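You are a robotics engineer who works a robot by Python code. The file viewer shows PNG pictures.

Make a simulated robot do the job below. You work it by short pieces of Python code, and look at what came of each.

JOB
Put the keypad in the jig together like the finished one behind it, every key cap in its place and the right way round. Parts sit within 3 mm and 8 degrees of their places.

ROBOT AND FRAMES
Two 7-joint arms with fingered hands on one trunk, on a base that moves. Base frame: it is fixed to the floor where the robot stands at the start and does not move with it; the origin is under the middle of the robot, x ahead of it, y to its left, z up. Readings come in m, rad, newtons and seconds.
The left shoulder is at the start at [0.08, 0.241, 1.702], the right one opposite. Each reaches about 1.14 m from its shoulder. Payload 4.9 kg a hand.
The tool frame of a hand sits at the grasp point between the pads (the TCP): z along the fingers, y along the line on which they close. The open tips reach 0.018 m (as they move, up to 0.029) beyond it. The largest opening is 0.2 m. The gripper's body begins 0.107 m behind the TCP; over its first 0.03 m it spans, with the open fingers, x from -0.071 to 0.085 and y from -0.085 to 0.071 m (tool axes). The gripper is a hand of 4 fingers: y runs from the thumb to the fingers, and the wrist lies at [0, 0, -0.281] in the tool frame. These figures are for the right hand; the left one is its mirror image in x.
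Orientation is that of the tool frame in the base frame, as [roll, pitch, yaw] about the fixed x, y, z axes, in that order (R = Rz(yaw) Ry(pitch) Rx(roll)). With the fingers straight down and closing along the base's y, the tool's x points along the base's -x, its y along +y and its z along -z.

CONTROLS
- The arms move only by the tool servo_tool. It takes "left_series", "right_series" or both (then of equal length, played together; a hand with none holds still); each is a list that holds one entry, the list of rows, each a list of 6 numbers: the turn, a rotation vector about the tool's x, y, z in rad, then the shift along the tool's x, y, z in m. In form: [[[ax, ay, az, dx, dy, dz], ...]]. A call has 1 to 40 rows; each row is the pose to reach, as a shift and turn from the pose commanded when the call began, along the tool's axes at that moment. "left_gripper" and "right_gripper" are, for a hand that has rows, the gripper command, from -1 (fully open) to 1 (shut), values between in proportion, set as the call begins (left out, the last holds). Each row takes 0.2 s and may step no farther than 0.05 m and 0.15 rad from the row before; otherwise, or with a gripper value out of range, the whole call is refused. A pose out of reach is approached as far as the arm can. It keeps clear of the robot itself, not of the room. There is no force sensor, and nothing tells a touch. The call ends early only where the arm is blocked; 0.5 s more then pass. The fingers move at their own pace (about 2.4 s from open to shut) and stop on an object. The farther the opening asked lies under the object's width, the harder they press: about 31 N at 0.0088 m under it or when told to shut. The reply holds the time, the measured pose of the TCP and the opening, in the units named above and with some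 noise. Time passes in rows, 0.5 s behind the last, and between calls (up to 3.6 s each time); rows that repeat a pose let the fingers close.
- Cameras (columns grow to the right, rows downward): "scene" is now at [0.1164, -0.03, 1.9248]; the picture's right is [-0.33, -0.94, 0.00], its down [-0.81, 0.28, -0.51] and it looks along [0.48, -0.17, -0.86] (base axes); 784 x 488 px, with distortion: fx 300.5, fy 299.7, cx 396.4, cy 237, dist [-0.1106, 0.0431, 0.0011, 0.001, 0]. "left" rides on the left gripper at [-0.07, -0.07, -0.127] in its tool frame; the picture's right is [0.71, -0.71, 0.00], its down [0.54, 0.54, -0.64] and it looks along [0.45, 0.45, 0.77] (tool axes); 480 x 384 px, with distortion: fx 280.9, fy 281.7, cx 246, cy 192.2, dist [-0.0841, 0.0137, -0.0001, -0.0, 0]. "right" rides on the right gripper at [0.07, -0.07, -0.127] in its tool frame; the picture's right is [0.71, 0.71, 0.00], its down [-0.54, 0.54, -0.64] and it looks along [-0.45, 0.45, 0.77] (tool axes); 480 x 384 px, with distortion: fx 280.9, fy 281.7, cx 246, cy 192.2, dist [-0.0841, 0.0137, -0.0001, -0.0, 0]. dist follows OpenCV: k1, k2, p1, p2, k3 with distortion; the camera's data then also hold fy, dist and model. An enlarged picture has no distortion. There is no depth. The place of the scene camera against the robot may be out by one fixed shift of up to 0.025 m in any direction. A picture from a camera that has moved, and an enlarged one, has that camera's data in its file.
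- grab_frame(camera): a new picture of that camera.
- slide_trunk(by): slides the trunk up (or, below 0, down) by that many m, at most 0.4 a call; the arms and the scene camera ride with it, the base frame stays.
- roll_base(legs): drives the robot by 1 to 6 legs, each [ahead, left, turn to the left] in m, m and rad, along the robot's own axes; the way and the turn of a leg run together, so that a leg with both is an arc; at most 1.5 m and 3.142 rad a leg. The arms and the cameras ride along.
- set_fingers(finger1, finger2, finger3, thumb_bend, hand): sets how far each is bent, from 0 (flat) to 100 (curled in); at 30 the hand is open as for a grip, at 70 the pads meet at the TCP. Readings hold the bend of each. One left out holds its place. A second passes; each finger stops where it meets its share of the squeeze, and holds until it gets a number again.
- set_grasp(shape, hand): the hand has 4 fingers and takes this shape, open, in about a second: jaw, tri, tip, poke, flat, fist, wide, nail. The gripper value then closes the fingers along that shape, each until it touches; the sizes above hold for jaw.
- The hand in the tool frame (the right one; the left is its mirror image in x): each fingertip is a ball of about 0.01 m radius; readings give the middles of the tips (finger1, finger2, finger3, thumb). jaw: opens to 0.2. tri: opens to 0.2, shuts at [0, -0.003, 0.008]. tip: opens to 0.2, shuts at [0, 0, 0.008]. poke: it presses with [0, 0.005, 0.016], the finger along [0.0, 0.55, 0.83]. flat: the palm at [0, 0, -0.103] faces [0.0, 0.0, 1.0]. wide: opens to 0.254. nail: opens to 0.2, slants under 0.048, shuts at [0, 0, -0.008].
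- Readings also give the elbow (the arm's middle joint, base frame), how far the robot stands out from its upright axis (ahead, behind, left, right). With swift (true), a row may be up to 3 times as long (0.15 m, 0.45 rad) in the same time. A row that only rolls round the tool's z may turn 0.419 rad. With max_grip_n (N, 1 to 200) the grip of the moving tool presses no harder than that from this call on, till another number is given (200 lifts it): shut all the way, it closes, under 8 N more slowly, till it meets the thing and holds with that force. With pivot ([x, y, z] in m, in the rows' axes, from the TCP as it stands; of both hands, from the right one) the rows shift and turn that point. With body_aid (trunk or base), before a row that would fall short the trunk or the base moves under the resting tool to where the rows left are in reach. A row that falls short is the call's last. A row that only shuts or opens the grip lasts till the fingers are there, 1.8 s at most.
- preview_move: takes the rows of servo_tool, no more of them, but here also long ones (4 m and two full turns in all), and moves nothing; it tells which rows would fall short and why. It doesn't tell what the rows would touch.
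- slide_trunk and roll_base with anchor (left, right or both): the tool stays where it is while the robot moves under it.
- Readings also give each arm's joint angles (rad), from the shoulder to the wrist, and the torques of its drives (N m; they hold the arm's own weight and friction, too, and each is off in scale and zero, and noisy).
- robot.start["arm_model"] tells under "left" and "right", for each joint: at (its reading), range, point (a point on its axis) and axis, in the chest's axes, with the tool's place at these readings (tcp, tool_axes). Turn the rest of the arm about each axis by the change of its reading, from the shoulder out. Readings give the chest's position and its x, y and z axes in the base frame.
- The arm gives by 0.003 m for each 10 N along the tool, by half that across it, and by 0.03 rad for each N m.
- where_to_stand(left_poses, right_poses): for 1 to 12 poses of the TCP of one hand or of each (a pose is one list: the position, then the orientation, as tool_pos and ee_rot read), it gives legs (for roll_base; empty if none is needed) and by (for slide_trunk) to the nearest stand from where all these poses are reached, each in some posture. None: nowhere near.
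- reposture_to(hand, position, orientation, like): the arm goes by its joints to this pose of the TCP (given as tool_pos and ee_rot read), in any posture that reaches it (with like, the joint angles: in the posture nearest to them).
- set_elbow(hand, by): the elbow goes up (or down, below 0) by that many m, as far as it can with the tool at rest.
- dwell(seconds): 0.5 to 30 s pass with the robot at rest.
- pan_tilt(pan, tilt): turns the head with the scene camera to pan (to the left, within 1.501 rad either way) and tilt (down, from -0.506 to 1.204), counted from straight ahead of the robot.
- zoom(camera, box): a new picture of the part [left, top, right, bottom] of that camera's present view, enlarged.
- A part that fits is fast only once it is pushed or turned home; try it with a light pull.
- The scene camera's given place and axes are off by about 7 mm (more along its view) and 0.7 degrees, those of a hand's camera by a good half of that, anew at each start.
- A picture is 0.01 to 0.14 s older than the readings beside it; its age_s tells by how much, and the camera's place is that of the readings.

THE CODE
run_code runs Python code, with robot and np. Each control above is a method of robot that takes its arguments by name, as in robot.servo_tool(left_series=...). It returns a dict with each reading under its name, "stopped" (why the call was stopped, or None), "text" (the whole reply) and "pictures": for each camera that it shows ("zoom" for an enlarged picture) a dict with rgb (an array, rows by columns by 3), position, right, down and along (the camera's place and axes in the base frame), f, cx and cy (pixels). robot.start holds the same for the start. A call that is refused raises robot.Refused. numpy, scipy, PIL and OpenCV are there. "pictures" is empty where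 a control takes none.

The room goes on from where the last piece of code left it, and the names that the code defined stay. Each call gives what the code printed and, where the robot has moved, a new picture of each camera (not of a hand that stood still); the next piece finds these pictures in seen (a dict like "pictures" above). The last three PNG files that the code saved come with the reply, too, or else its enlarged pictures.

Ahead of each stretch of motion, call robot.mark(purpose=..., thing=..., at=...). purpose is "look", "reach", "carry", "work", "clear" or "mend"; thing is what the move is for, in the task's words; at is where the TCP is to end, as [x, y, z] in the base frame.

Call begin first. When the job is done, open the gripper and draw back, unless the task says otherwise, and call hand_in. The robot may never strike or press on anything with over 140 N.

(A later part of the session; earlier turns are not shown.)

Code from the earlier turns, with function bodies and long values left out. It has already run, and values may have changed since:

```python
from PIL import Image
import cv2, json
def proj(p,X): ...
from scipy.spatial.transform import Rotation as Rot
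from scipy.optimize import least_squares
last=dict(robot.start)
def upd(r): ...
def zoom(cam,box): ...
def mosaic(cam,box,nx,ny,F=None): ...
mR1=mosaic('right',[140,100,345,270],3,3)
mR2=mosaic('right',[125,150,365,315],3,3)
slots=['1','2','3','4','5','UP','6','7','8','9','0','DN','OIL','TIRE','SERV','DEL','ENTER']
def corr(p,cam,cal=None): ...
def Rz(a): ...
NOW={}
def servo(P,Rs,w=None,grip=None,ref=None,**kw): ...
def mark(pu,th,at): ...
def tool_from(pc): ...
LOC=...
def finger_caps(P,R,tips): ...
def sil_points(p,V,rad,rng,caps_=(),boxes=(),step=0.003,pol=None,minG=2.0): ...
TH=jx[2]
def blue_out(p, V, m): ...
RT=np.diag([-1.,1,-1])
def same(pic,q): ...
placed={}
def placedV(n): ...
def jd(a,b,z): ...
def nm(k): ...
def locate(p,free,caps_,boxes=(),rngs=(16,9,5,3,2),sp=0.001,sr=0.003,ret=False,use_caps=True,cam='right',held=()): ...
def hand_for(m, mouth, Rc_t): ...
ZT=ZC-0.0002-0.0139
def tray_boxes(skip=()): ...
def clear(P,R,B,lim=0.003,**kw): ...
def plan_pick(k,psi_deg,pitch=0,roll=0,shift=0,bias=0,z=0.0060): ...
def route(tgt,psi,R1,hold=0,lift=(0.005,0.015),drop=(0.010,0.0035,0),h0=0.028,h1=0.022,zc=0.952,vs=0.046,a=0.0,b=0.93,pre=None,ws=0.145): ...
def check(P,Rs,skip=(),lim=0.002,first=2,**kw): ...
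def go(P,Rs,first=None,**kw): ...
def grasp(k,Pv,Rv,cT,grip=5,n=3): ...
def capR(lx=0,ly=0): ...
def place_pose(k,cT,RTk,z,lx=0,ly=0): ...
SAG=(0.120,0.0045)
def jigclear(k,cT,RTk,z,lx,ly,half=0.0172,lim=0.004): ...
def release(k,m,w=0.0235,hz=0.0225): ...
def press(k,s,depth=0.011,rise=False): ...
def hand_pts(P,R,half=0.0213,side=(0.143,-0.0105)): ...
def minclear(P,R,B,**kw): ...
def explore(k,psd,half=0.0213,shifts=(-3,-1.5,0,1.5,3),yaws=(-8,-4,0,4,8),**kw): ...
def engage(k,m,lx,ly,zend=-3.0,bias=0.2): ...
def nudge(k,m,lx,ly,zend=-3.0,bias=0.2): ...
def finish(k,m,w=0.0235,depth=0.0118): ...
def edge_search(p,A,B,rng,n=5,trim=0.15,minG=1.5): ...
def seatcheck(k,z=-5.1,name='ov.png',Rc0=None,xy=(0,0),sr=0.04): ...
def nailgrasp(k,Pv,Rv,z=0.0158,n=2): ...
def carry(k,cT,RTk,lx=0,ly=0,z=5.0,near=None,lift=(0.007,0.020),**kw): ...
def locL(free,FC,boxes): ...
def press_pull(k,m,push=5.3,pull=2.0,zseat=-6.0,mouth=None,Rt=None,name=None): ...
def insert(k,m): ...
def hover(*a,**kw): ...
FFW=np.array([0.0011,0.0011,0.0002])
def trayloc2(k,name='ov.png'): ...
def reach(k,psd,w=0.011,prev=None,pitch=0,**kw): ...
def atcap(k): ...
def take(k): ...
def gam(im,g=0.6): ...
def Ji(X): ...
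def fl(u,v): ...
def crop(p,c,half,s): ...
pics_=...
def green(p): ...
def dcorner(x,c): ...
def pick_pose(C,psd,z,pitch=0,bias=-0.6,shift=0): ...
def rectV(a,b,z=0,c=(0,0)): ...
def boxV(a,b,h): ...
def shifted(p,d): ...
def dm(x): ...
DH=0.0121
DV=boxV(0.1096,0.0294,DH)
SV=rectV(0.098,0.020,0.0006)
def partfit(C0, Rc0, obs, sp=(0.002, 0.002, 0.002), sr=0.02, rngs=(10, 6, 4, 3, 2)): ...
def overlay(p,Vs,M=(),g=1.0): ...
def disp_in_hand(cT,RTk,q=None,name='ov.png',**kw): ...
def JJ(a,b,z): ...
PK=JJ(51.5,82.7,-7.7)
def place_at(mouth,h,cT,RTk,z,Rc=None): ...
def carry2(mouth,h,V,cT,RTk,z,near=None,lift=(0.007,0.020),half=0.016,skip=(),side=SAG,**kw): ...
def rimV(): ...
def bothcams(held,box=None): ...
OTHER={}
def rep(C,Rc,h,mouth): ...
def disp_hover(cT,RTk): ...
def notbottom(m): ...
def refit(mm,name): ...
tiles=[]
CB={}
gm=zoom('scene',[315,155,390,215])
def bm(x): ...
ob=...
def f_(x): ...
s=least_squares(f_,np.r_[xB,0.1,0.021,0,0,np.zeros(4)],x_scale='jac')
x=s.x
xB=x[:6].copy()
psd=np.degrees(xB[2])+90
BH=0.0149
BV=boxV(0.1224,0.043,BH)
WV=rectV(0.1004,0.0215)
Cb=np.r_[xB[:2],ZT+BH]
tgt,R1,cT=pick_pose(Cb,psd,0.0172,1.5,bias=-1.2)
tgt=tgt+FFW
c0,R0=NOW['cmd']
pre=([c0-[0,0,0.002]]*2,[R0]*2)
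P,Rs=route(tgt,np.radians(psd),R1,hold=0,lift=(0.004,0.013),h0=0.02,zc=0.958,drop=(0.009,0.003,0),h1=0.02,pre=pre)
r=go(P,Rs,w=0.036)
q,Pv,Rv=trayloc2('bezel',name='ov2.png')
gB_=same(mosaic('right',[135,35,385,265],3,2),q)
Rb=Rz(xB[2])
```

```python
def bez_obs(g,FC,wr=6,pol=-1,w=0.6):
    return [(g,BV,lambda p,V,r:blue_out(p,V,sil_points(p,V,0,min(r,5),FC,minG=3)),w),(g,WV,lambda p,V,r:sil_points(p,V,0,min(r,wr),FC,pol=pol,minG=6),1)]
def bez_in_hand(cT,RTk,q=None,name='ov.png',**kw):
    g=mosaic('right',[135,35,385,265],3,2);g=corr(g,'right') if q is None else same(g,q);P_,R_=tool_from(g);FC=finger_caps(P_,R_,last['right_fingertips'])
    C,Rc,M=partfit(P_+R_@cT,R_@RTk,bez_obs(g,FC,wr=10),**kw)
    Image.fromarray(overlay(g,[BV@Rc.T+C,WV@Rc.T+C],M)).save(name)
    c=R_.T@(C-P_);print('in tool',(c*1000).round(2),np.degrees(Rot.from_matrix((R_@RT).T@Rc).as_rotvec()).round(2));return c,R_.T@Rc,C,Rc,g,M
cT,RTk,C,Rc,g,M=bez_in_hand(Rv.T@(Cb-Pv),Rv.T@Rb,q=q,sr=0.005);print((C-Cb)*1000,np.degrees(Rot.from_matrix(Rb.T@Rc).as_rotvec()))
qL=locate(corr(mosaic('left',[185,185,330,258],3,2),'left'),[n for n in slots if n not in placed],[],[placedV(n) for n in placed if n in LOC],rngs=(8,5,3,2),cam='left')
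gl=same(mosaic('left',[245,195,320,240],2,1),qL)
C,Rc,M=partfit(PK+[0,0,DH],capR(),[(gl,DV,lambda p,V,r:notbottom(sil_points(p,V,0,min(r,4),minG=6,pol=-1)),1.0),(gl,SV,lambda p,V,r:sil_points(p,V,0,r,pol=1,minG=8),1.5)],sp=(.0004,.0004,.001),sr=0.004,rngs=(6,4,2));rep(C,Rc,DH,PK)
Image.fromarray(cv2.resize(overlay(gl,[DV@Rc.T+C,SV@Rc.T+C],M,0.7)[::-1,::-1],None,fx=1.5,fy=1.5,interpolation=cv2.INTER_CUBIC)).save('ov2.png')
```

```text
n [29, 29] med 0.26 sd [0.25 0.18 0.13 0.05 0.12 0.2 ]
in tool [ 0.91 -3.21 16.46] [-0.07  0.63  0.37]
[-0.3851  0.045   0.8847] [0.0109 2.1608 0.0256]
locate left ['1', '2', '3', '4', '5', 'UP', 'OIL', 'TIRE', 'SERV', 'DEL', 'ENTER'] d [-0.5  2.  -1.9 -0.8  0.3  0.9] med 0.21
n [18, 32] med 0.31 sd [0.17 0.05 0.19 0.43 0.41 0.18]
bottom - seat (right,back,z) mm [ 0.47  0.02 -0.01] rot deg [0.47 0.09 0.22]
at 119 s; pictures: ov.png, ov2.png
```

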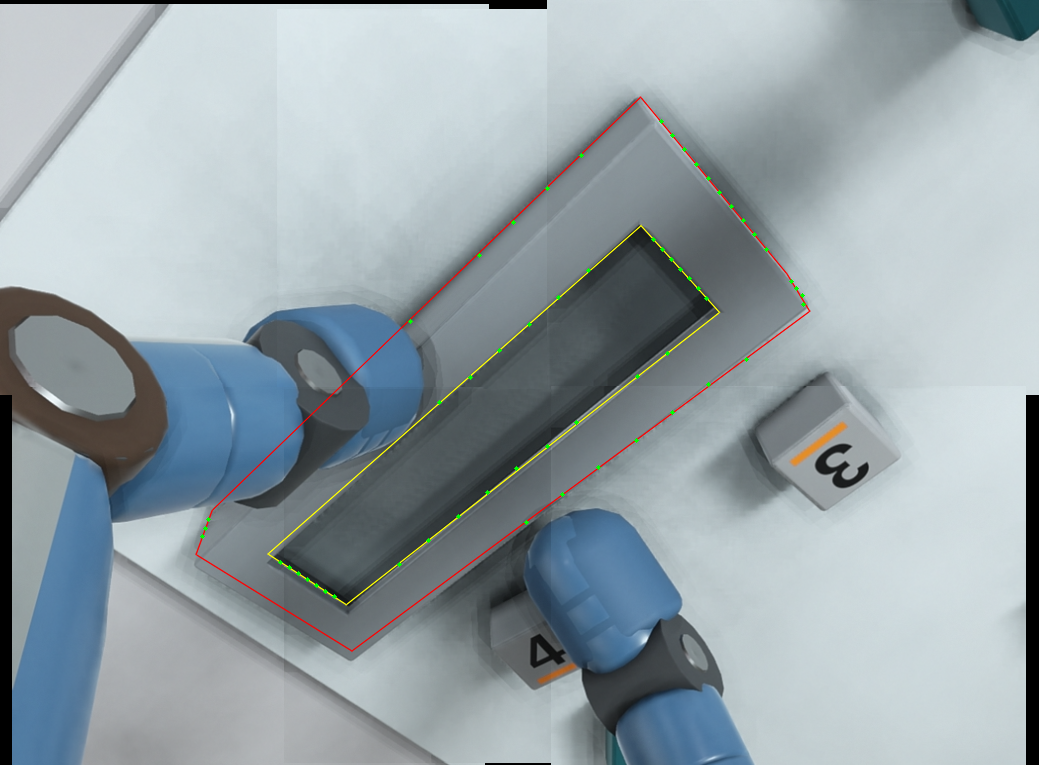

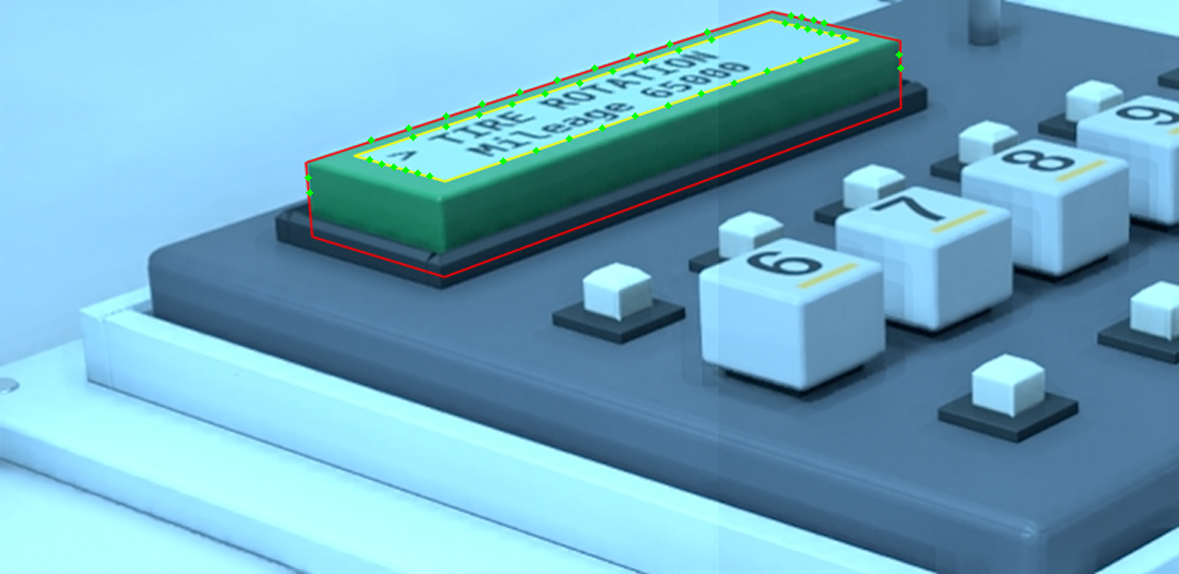

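```python
c0,R0=NOW['cmd'];now=np.array([0.0008,-0.0029,0.0170]);d=R0@(now-np.array([0.0003,-0.0018,0.0159]))
mark('reach','display bezel',c0+d);r=servo([c0+d]*2,[R0]*2,w=0.0,grip=200,ref=NOW['cmd']);print(r['right_fingertips'])
g=corr(mosaic('right',[135,35,385,265],3,2),'right');P_,R_=tool_from(g)
Image.fromarray(cv2.resize(overlay(g,[],g=1.3),None,fx=1.5,fy=1.5,interpolation=cv2.INTER_CUBIC)).save('ov.png')
```

```text
t=119.9 stop=None P=[ 0.6718 -0.2998  0.8897] err_mm=[-1.8  -1.37  0.33] err_deg=[ 0.1  -0.07 -0.26] w=0.0266 tips=[ 0.3 27.9  8.2],[ -0.2 -21.3   9.2] q7=-0.464
[[0.146, -0.0007, -0.0124], [0.0003, 0.0279, 0.0082], [-0.1458, -0.0002, -0.0124], [-0.0002, -0.0213, 0.0092]]
at 120 s; pictures: scene, right, ov.png
```

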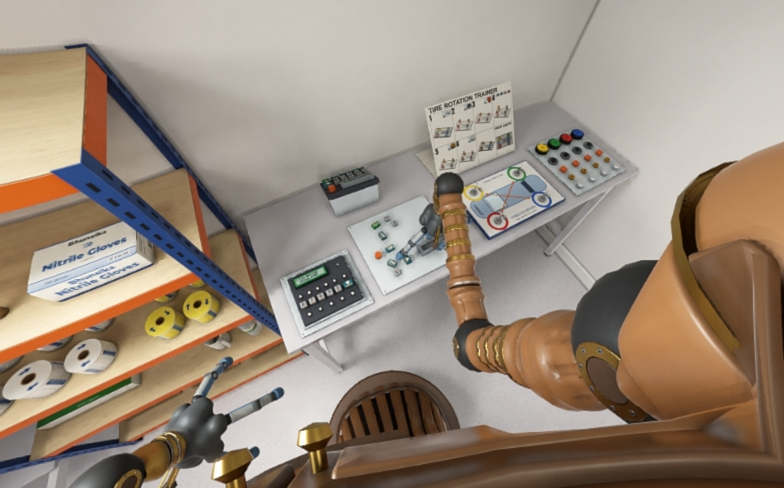

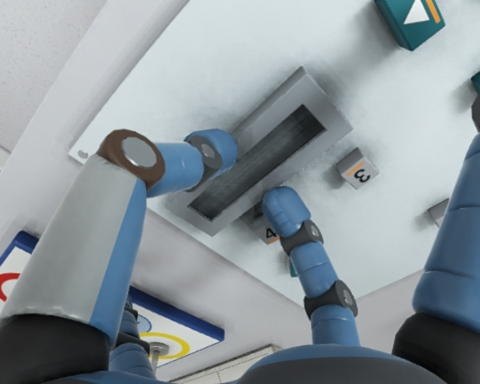

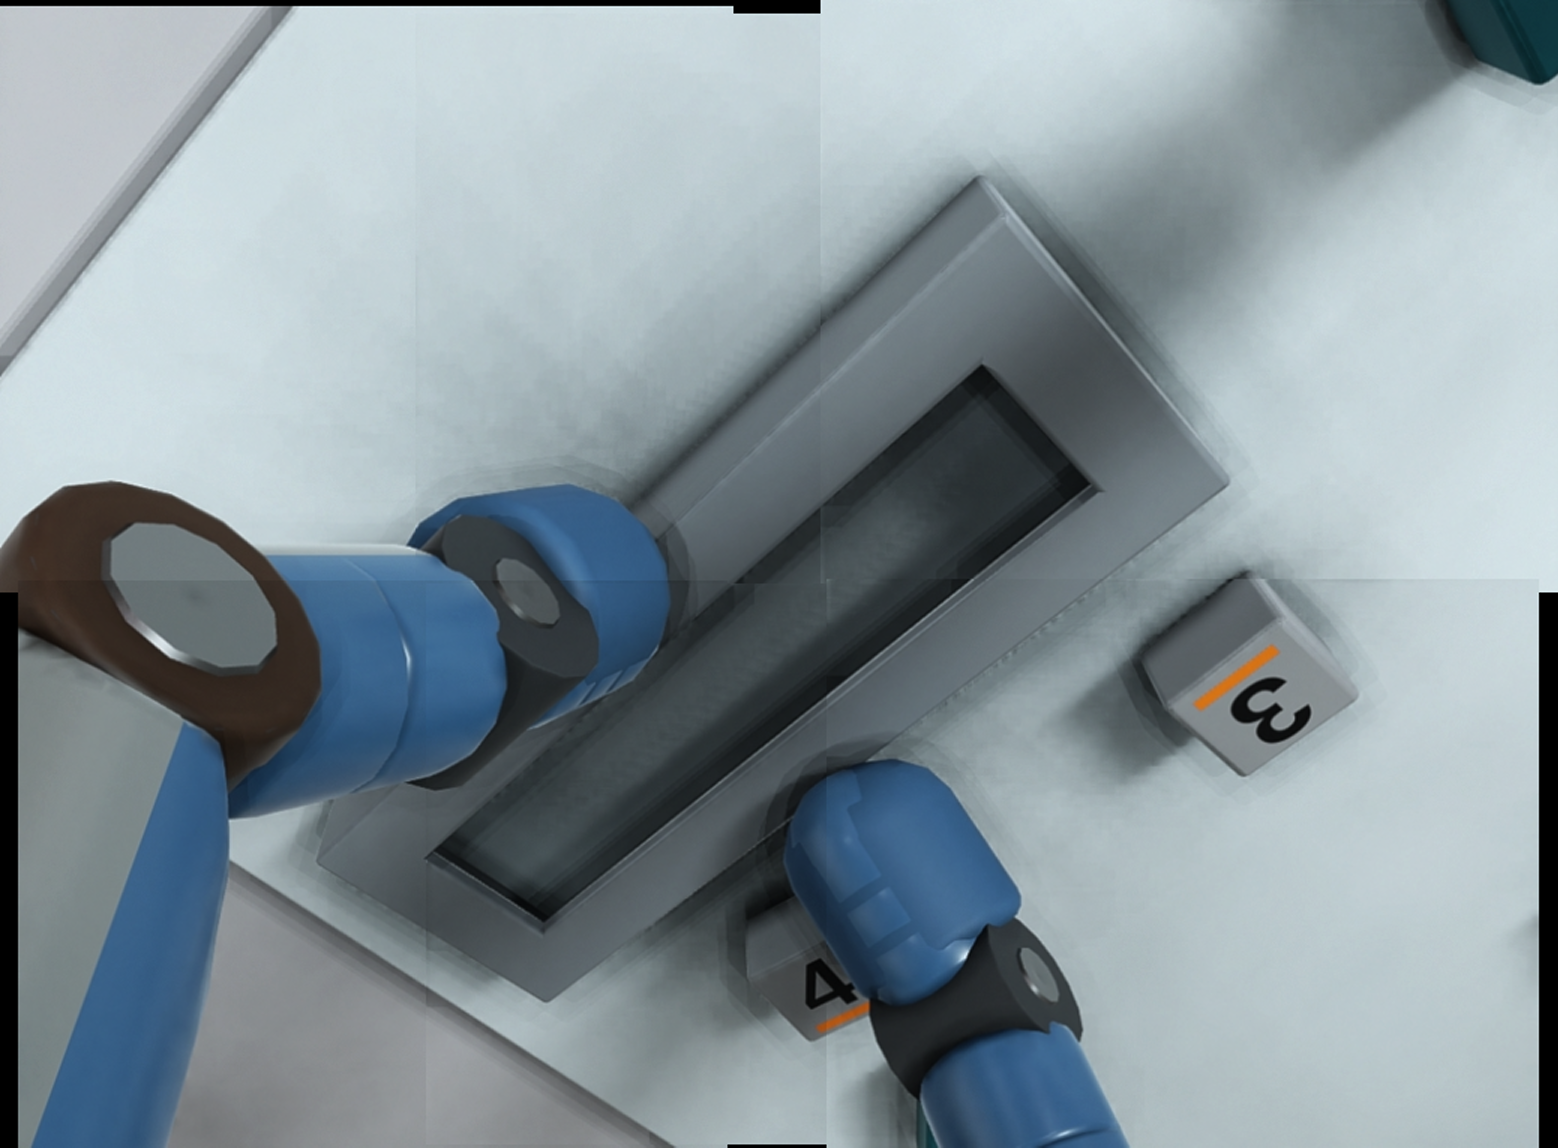

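```python
pr_=robot.grab_frame(camera='right')['pictures']['right'];print({k_:last[k_] for k_ in('right_bend','right_gripper_width','right_joint torques')})
g2=corr(mosaic('right',[135,35,385,265],3,2),'right')
print(np.abs(g2['rgb'].astype(int)[:740,:1000]-g['rgb'][:740,:1000]).mean())
Image.fromarray(np.hstack([NOW['pic']['rgb'],pr_['rgb']])).save('ov2.png')
gz=zoom('right',[245,165,325,229]);Image.fromarray(cv2.resize(gam(gz['rgb'],0.8),None,fx=2,fy=2,interpolation=cv2.INTER_CUBIC)).save('ov.png')
print(r['text'])
```

```text
{'right_bend': [0.0, 63.0, 0.0, 66.0], 'right_gripper_width': 0.0266, 'right_joint torques': [-0.05, 16.44, 0.0, 11.18, 0.3, 0.34, 0.08]}
4.101781531531532
time: 119.9
left_tool_pos: [0.3335, 0.3627, 0.9845]
left_ee_rot: [2.821, -0.308, 0.073]
left_gripper_width: 0.2
left_shape: jaw
left_bend: [30.0, 30.0, 30.0, 30.0]
left_fingertips: [[-0.1097, -0.0003, 0.0078], [-0.0003, 0.1098, 0.0081], [0.1104, 0.0002, 0.0071], [-0.0003, -0.1095, 0.0075]]
left_joint angles: [-0.585, -1.162, 0.518, 2.416, 0.747, -0.965, -1.417]
left_joint torques: [0.66, -17.73, 2.84, 15.84, 0.63, 0.4, -0.18]
left_elbow: [-0.1431, 0.5175, 1.3699]
right_tool_pos: [0.6722, -0.3004, 0.8914]
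right_ee_rot: [3.14, -0.027, 1.788]
right_gripper_width: 0.0266
right_shape: tip
right_bend: [0.0, 63.0, 0.0, 66.0]
right_fingertips: [[0.146, -0.0007, -0.0124], [0.0003, 0.0279, 0.0082], [-0.1458, -0.0002, -0.0124], [-0.0002, -0.0213, 0.0092]]
right_joint angles: [-0.044, 0.117, 0.291, 1.632, -0.009, -1.754, -0.464]
right_joint torques: [-0.05, 16.44, 0.0, 11.18, 0.3, 0.34, 0.08]
right_elbow: [0.2732, -0.2078, 1.1413]
right joints allow a turn about the tool's z of: [3.491, -2.443]
trunk travel left (down, up): [-0.599, 0.241]
robot x, y, heading: [0.0986, 0.0407, 0.003]
stands out: [0.654, 0.324, 0.561, 0.5]
chest position: [0.1006, 0.0421, 1.5803]
chest axes: [[1.0, 0.0017, -0.0007], [-0.0017, 1.0, -0.0009], [0.0007, 0.0009, 1.0]]
head pan, tilt: [-0.337, 1.033]
at 120 s; pictures: ov2.png, ov.png
```

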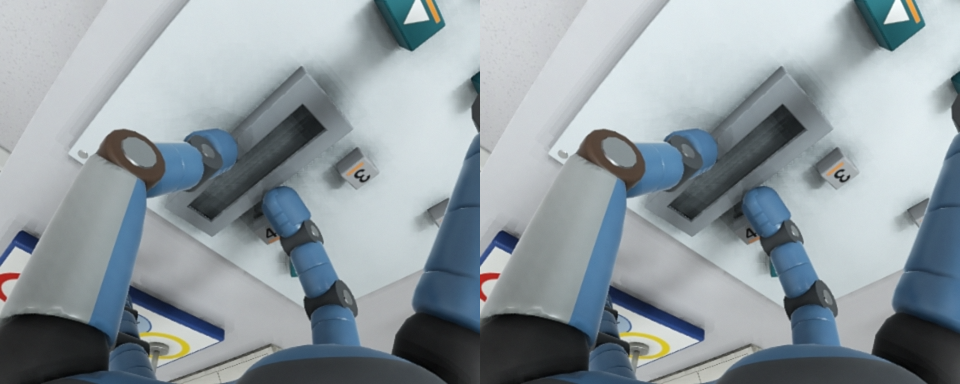

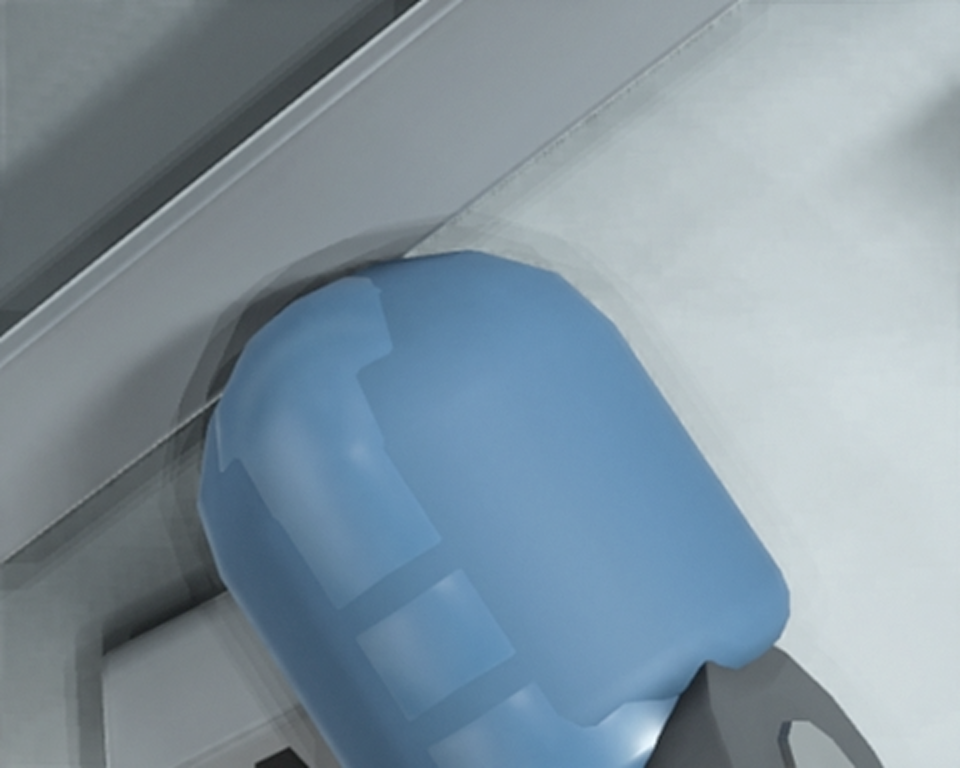

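```python
cs={(-1,1,1):(1229,483),(1,1,1):(548,1002),(1,-1,1):(318,862),(-1,-1,0):(980,176),(-1,-1,1):(1005,215)};ws={(-1,-1):(983,362),(-1,1):(1103,490),(1,1):(543,932),(1,-1):(425,857)}
def f_(x):
    r=[];R=Rz(x[2]);C=np.array([x[0],x[1],x[3]])
    for c,uv in cs.items(): r+=list(proj(g,C+R@np.array([c[0]*x[4]/2,c[1]*x[5]/2,(c[2]-1)*x[6]]))[0]-(np.array(uv)+0.5)/1.5+0.5)
    for c,uv in ws.items(): r+=list(proj(g,C+R@np.array([c[0]*x[7]/2,c[1]*x[8]/2,0]))[0]-(np.array(uv)+0.5)/1.5+0.5)
    return np.r_[r,(x[4]-0.1224)/0.0002,(x[7]-0.1004)/0.0003]
s=least_squares(f_,np.r_[Cb[:2],xB[2],Cb[2],0.1224,0.043,0.015,0.1004,0.0215],x_scale='jac');x=s.x
print(x[:2],np.degrees(x[2]),x[3],(x[4:]*1000).round(2),np.abs(s.fun).max());print('in tool',R_.T@(np.array([x[0],x[1],x[3]])-P_)*1000)
```

```text
[ 0.673  -0.2982] -76.98695515782842 0.8734794105292882 [122.42  42.79  15.19 100.35  22.07] 1.8860723667165757
in tool [ 0.9108  1.5069 16.2831]
at 120 s; pictures: none, as the robot has not moved
```

```python
BH=0.0152;BV=boxV(0.1224,0.0428,BH);WV=rectV(0.1004,0.022);xBh=x.copy()
r=upd(robot.dwell(seconds=0.5));print(r['time'],r['right_fingertips'],r['right_gripper_width'],r['right_joint torques'])
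g=corr(mosaic('right',[135,35,385,265],3,2),'right');P_,R_=tool_from(g);C=np.array([x[0],x[1],x[3]]);Rb=Rz(x[2])
Image.fromarray(overlay(g,[BV@Rb.T+C,WV@Rb.T+C])).save('ov.png')
```

```text
120.4 [[0.146, -0.0007, -0.0124], [0.0002, 0.029, 0.009], [-0.1458, -0.0002, -0.0124], [-0.0002, -0.0137, 0.0091]] 0.019 [-0.68, 16.45, -0.28, 10.01, 0.43, 0.82, 0.07]
at 120 s; pictures: scene, right, ov.png
```

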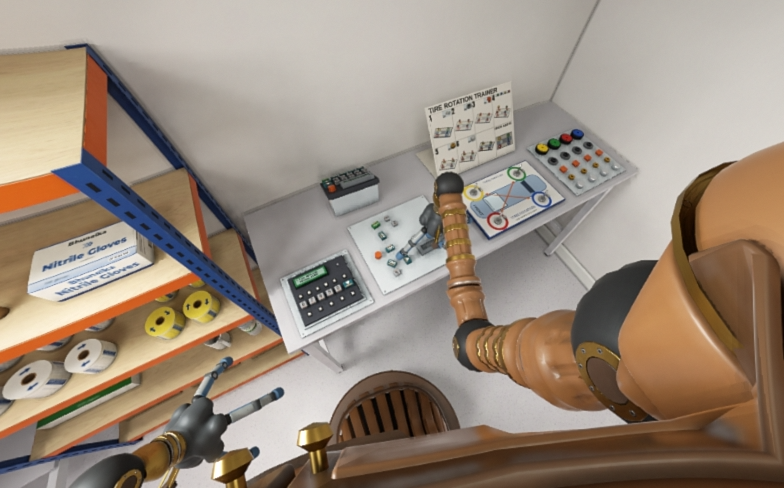

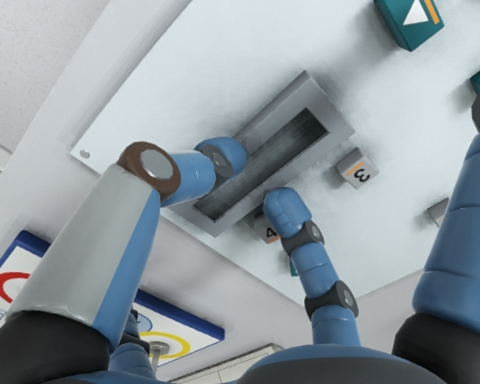

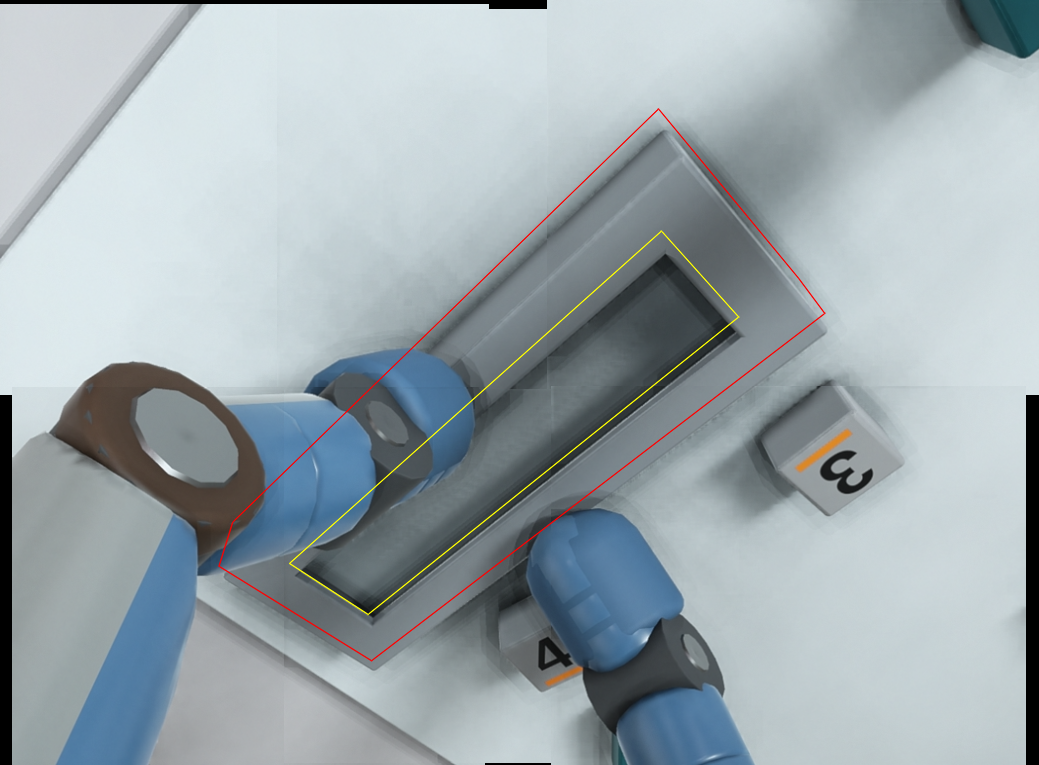

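```python
r=upd(robot.dwell(seconds=0.5));print(r['time'],r['right_fingertips'],r['right_gripper_width'],r['right_joint torques'])
g=corr(mosaic('right',[135,35,385,265],3,2),'right');P_,R_=tool_from(g)
Image.fromarray(cv2.resize(overlay(g,[],g=1.3),None,fx=1.5,fy=1.5,interpolation=cv2.INTER_CUBIC)).save('ov.png');print(P_,NOW['cmd'][0])
```

```text
120.9 [[0.1343, -0.0004, -0.0041], [-0.0003, 0.0277, 0.0096], [-0.1341, -0.0002, -0.0039], [0.0003, -0.0156, 0.0086]] 0.0227 [-0.18, 15.3, 0.24, 10.38, 0.3, 0.34, -0.02]
[ 0.6716 -0.2997  0.8912] [ 0.6736 -0.2985  0.8894]
at 121 s; pictures: scene, right, ov.png
```

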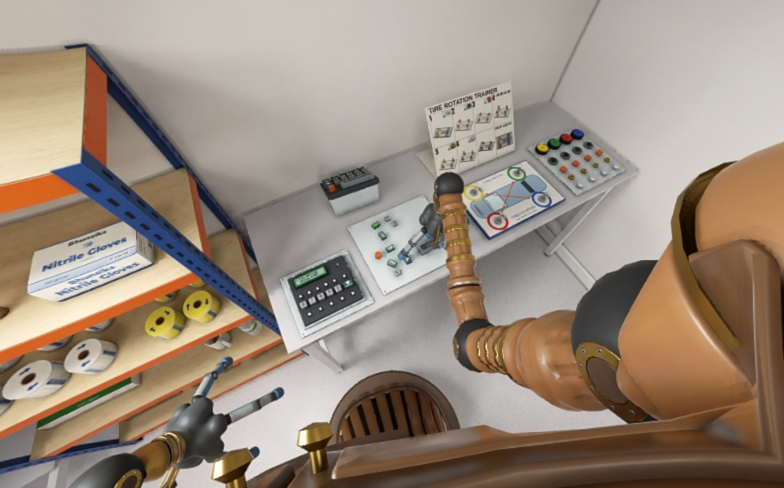

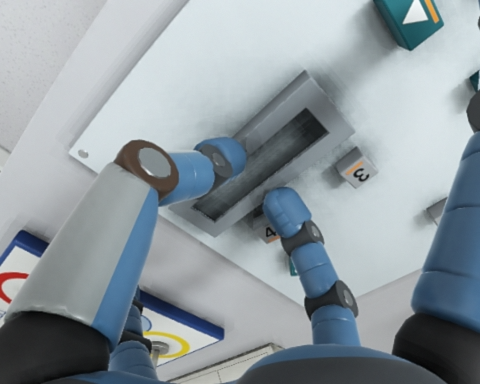

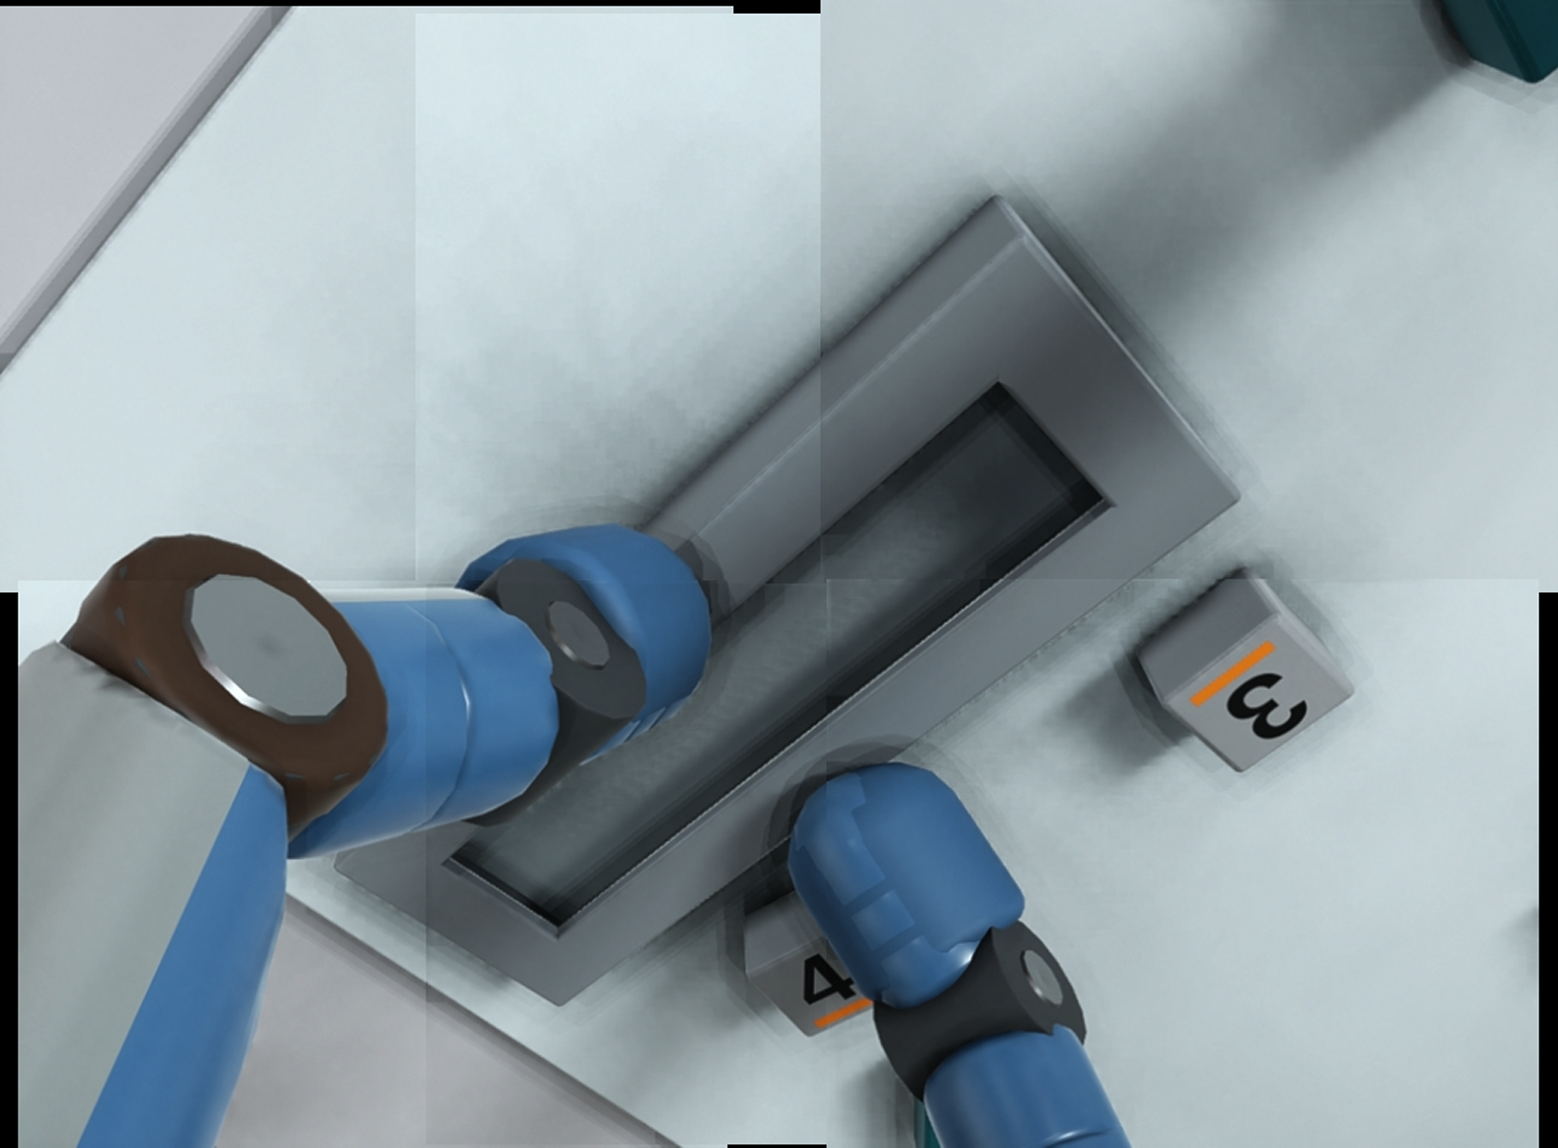

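```python
cs={(-1,1,1):(1240,497),(1,1,1):(560,1007),(1,-1,1):(335,868),(-1,-1,0):(996,196),(-1,-1,1):(1023,235)};ws={(-1,-1):(999,381),(-1,1):(1116,505),(1,1):(558,938),(1,-1):(443,864)}
def f_(x):
    r=[];R=Rot.from_rotvec([0,0,x[2]]).as_matrix()@Rot.from_rotvec([x[4],x[5],0]).as_matrix();C=np.array([x[0],x[1],x[3]])
    for c,uv in cs.items(): r+=list(proj(g,C+R@np.array([c[0]*0.0612,c[1]*0.0214,(c[2]-1)*BH]))[0]-(np.array(uv)+0.5)/1.5+0.5)
    for c,uv in ws.items(): r+=list(proj(g,C+R@np.array([c[0]*0.0502,c[1]*0.011,0]))[0]-(np.array(uv)+0.5)/1.5+0.5)
    return np.r_[r,x[4:]/0.004]
s=least_squares(f_,np.r_[Cb[:2],xB[2],Cb[2],0,0],x_scale='jac');x=s.x
print(x[:2],np.degrees(x[[2,4,5]]),x[3],np.abs(s.fun).max());C=np.array([x[0],x[1],x[3]]);cTb=R_.T@(C-P_);RTb=R_.T@Rz(x[2]);print('in tool',cTb*1000,np.degrees(Rot.from_matrix(RT.T@RTb).as_rotvec()))
gB0=g;CB0=(cTb.copy(),RTb.copy())
cTb=cTb+[0,0.0004,0.0005]
_tb=tray_boxes
def tray_boxes(skip=()):
    B=_tb(skip)
    if 'disp' in placed and 'pdisp' not in skip: B['pdisp']=(PK[0],PK[1],TH,0.1096,0.0294,PK[2]+DH)
    if 'bezel' in placed: B['pbezel']=(PK[0],PK[1],TH,0.1224,0.0428,PK[2]+BH)
    if 'knob' in placed: B['pknob']=(*placed['knob'][:2],TH,0.022,0.022,placed['knob'][2])
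    return B
P,Rs=carry2(PK,BH,BV,cTb,RTb,15.0,skip=['bezel'],half=0.024,h1=0.014,drop=(0.006,0.002,0))
```

```text
[ 0.6758 -0.2975] [-77.2125  -0.0148  -0.0109] 0.874237591628188 1.8921101225085692
in tool [ 0.8236  4.4946 17.0088] [-0.3426 -1.4436  0.2281]
16 rows; near: {}
every row is in reach
part clearance (np.float64(0.016758873636463334), '4')
at 121 s; pictures: scene
```

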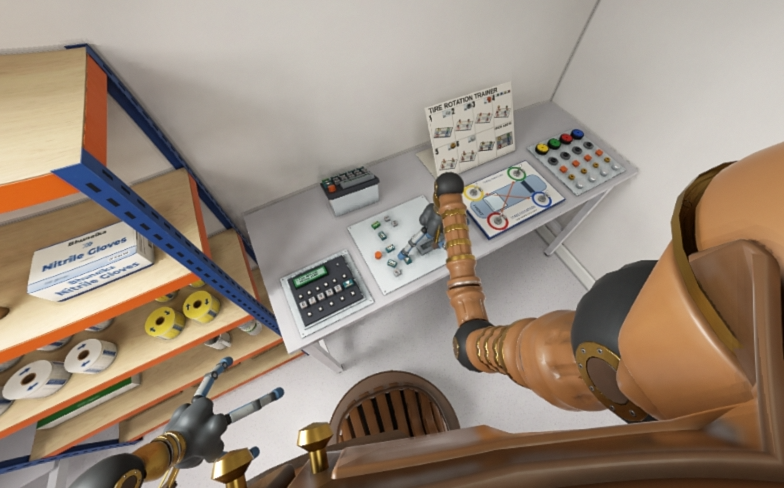

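```python
P,Rs=carry2(PK+[-0.0006,0.002,0.0006],BH,BV,cTb,RTb,15.0,skip=['bezel'],half=0.024,h1=0.014,drop=(0.006,0.002,0))
mark('carry','display bezel',P[-1]);r=go(P,Rs);print(r['right_fingertips'])
def bez_hover(cT,RTk,rngs=(10,6,4,3,2),sr=0.01,bottom=True):
    P_,R_=tool_from(corr(NOW['pic'],'right'));qR,qL,Pv,Rv,FC,pb=bothcams([BV@(R_@RTk).T+P_+R_@cT])
    g=same(mosaic('right',[135,35,385,265],3,2),qR);gl=same(mosaic('left',[240,190,325,240],2,1),qL)
    oR=[(g,BV,lambda p,V,r:blue_out(p,V,sil_points(p,V,0,r,FC,minG=4)),1.0)]
    C,Rc,M=partfit(Pv+Rv@cT,Rv@RTk,oR,sp=(.001,.001,.0007),sr=sr,rngs=rngs);rep(C,Rc,BH,PK)
    pc=[placedV(n) for n in placed if n in LOC]
    oL=[(gl,BV,lambda p,V,r:sil_points(p,V,0,r,FC,pc,minG=4),1.2)]
    C,Rc,M=partfit(C,Rc,oR+oL,sp=(.001,.001,.001),sr=sr,rngs=(7,5,3,2));e,rv=rep(C,Rc,BH,PK)
    Vs=[BV@Rc.T+C,WV@Rc.T+C,rimV()];Image.fromarray(overlay(g,Vs,M,0.7)).save('ov2.png')
    Image.fromarray(cv2.resize(overlay(gl,Vs,M,0.7)[::-1,::-1],None,fx=1.5,fy=1.5,interpolation=cv2.INTER_CUBIC)).save('ov.png')
    c=Rv.T@(C-Pv);print('in tool',(c*1000).round(2),np.degrees(Rot.from_matrix((Rv@RT).T@Rc).as_rotvec()).round(2))
    return dict(C=C,Rc=Rc,e=e,rv=rv,capT=c,RT=Rv.T@Rc,Pv=Pv,Rv=Rv,qR=qR,qL=qL,h=BH,g=g,gl=gl,cmd=NOW['cmd'][0].copy())
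m=bez_hover(*CB0)
```

```text
16 rows; near: {}
every row is in reach
part clearance (np.float64(0.016758873636463334), '4')
t=124.6 stop=None P=[0.6669 0.1414 0.9273] err_mm=[-0.08 -0.52 -1.65] err_deg=[ 0.14  0.11 -0.15] w=0.0223 tips=[-0.9 29.1  9.7],[  0.1 -13.4   7.5] q7=0.436
[[0.1161, -0.0005, 0.0065], [-0.0009, 0.0291, 0.0097], [-0.1162, 0.0, 0.0062], [0.0001, -0.0134, 0.0075]]
locate right ['1', '2', '3', 'TIRE', 'SERV', 'DEL', 'ENTER', 'sDN', 's7', 's0', 's8', 's9'] d [ 2.3  0.   4.9  0.3  1.2 -0. ] med 0.26
locate left ['1', '2', '3', '4', '5', 'UP', 'OIL', 'TIRE', 'SERV', 'DEL', 'ENTER'] d [ 2.   3.5  0.9 -1.7  0.7  0.5] med 0.21
vision-cmd [ 0.63 -0.69 -1.08]
n [36] med 0.09 sd [0.7  0.24 0.13 0.06 0.13 0.25]
bottom - seat (right,back,z) mm [-1.93 -0.15 15.99] rot deg [-1.82  0.42 -0.49]
n [36, 27] med 0.47 sd [0.23 0.1  0.13 0.05 0.1  0.09]
bottom - seat (right,back,z) mm [-1.91  0.18 15.44] rot deg [-1.19  0.01 -0.7 ]
in tool [ 1.39  5.14 16.61] [-1.46 -1.83 -0.13]
at 125 s; pictures: scene, right, ov2.png, ov.png
```

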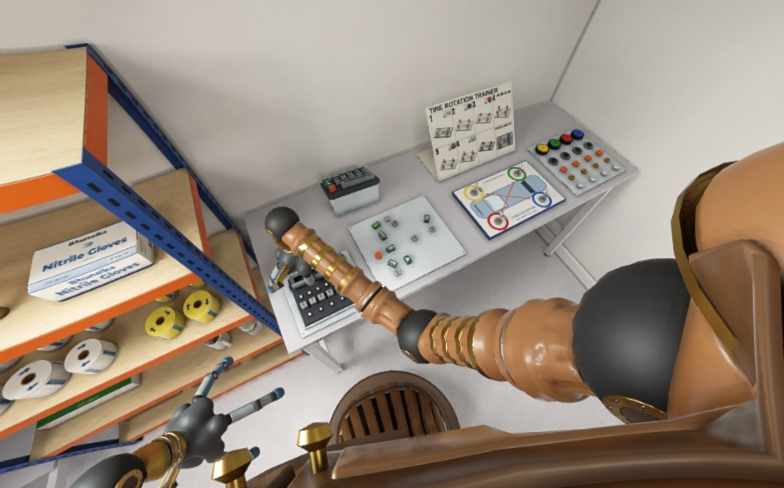

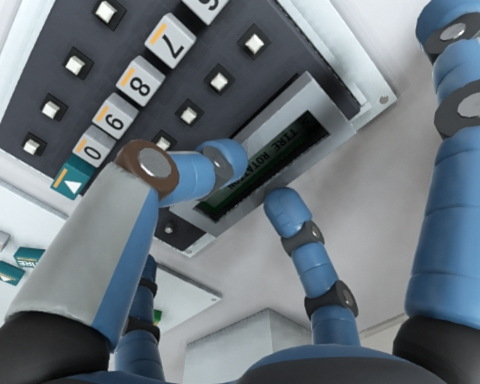

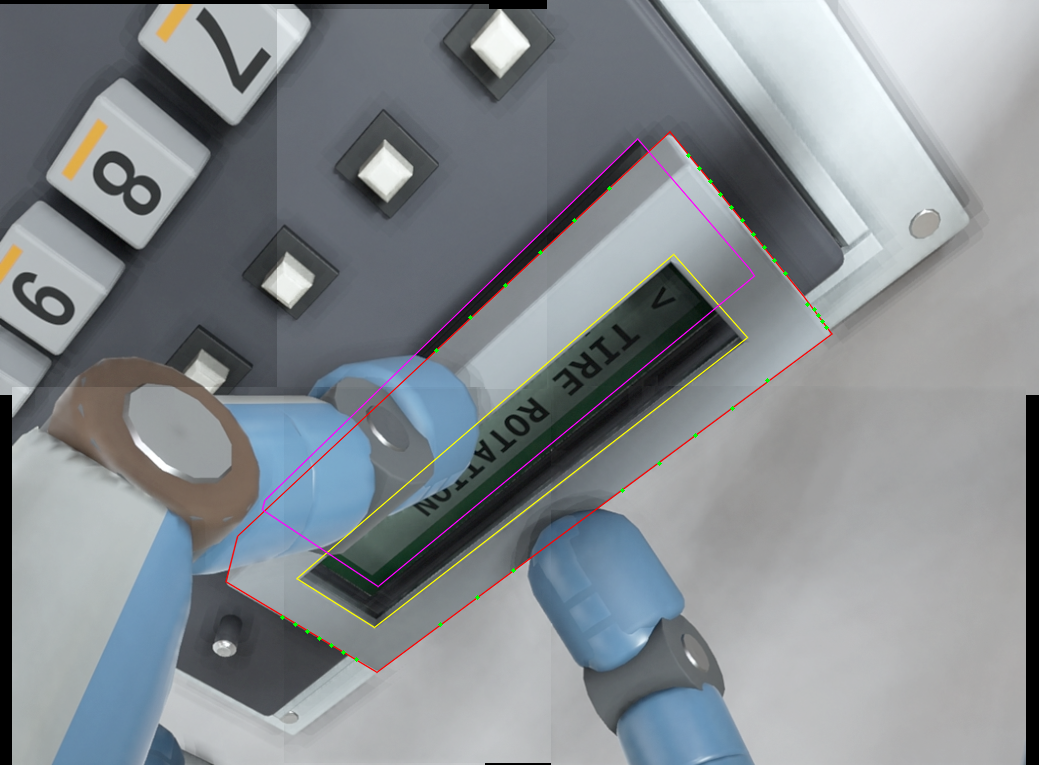

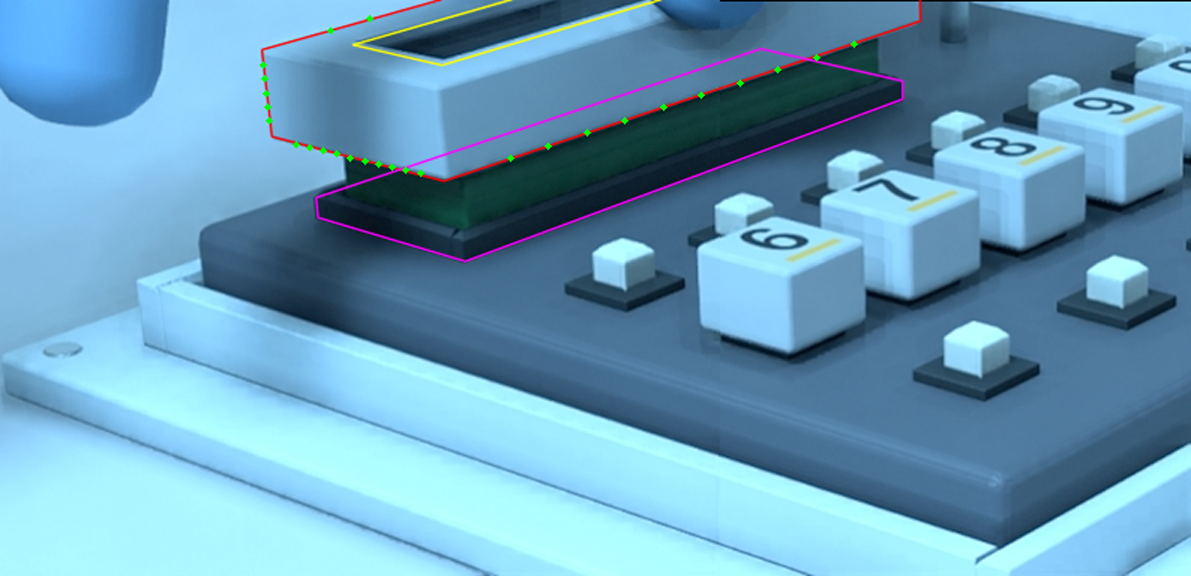

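```python
PR=[hand_for(m,PK+jd(0.3,0,z),capR()) for z in (13.5,10,6.5,4.0,2.0)]
mark('carry','display bezel',PR[-1][0]);r=servo([a for a,b in PR],[b for a,b in PR],ref=NOW['cmd']);print(r['right_fingertips'],r['right_joint torques'])
m2=bez_hover(m['capT'],m['RT'])
```

```text
t=125.9 stop=None P=[0.6674 0.1387 0.9178] err_mm=[ 0.79 -0.85  2.41] err_deg=[-0.06 -0.11 -0.15] w=0.0226 tips=[-0.9 29.1  9.7],[  0.1 -13.4   7.5] q7=0.422
[[0.1161, -0.0005, 0.0065], [-0.0009, 0.0291, 0.0097], [-0.1162, 0.0, 0.0062], [0.0001, -0.0134, 0.0075]] [0.33, 21.18, 0.97, 11.6, -0.06, -0.13, 0.04]
locate right ['1', '2', '3', 'SERV', 'DEL', 'ENTER', 'sDN', 's7', 's0', 's8', 's9'] d [1.8 1.3 2.2 0.2 0.3 0.9] med 0.27
locate left ['1', '2', '3', '4', '5', 'UP', 'OIL', 'TIRE', 'SERV', 'DEL', 'ENTER'] d [ 2.   3.5  0.9 -1.7  0.8  0.6] med 0.2
vision-cmd [ 1.48 -0.86  1.74]
n [36] med 0.1 sd [0.6  0.22 0.13 0.06 0.12 0.22]
bottom - seat (right,back,z) mm [0.78 0.66 5.31] rot deg [-0.19 -0.    0.27]
n [36, 34] med 0.39 sd [0.17 0.09 0.09 0.05 0.07 0.08]
bottom - seat (right,back,z) mm [0.8  0.92 4.89] rot deg [-0.02 -0.28  0.17]
in tool [ 1.35  5.22 16.57] [-1.67 -1.81 -0.12]
at 126 s; pictures: scene, right, ov2.png, ov.png
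```

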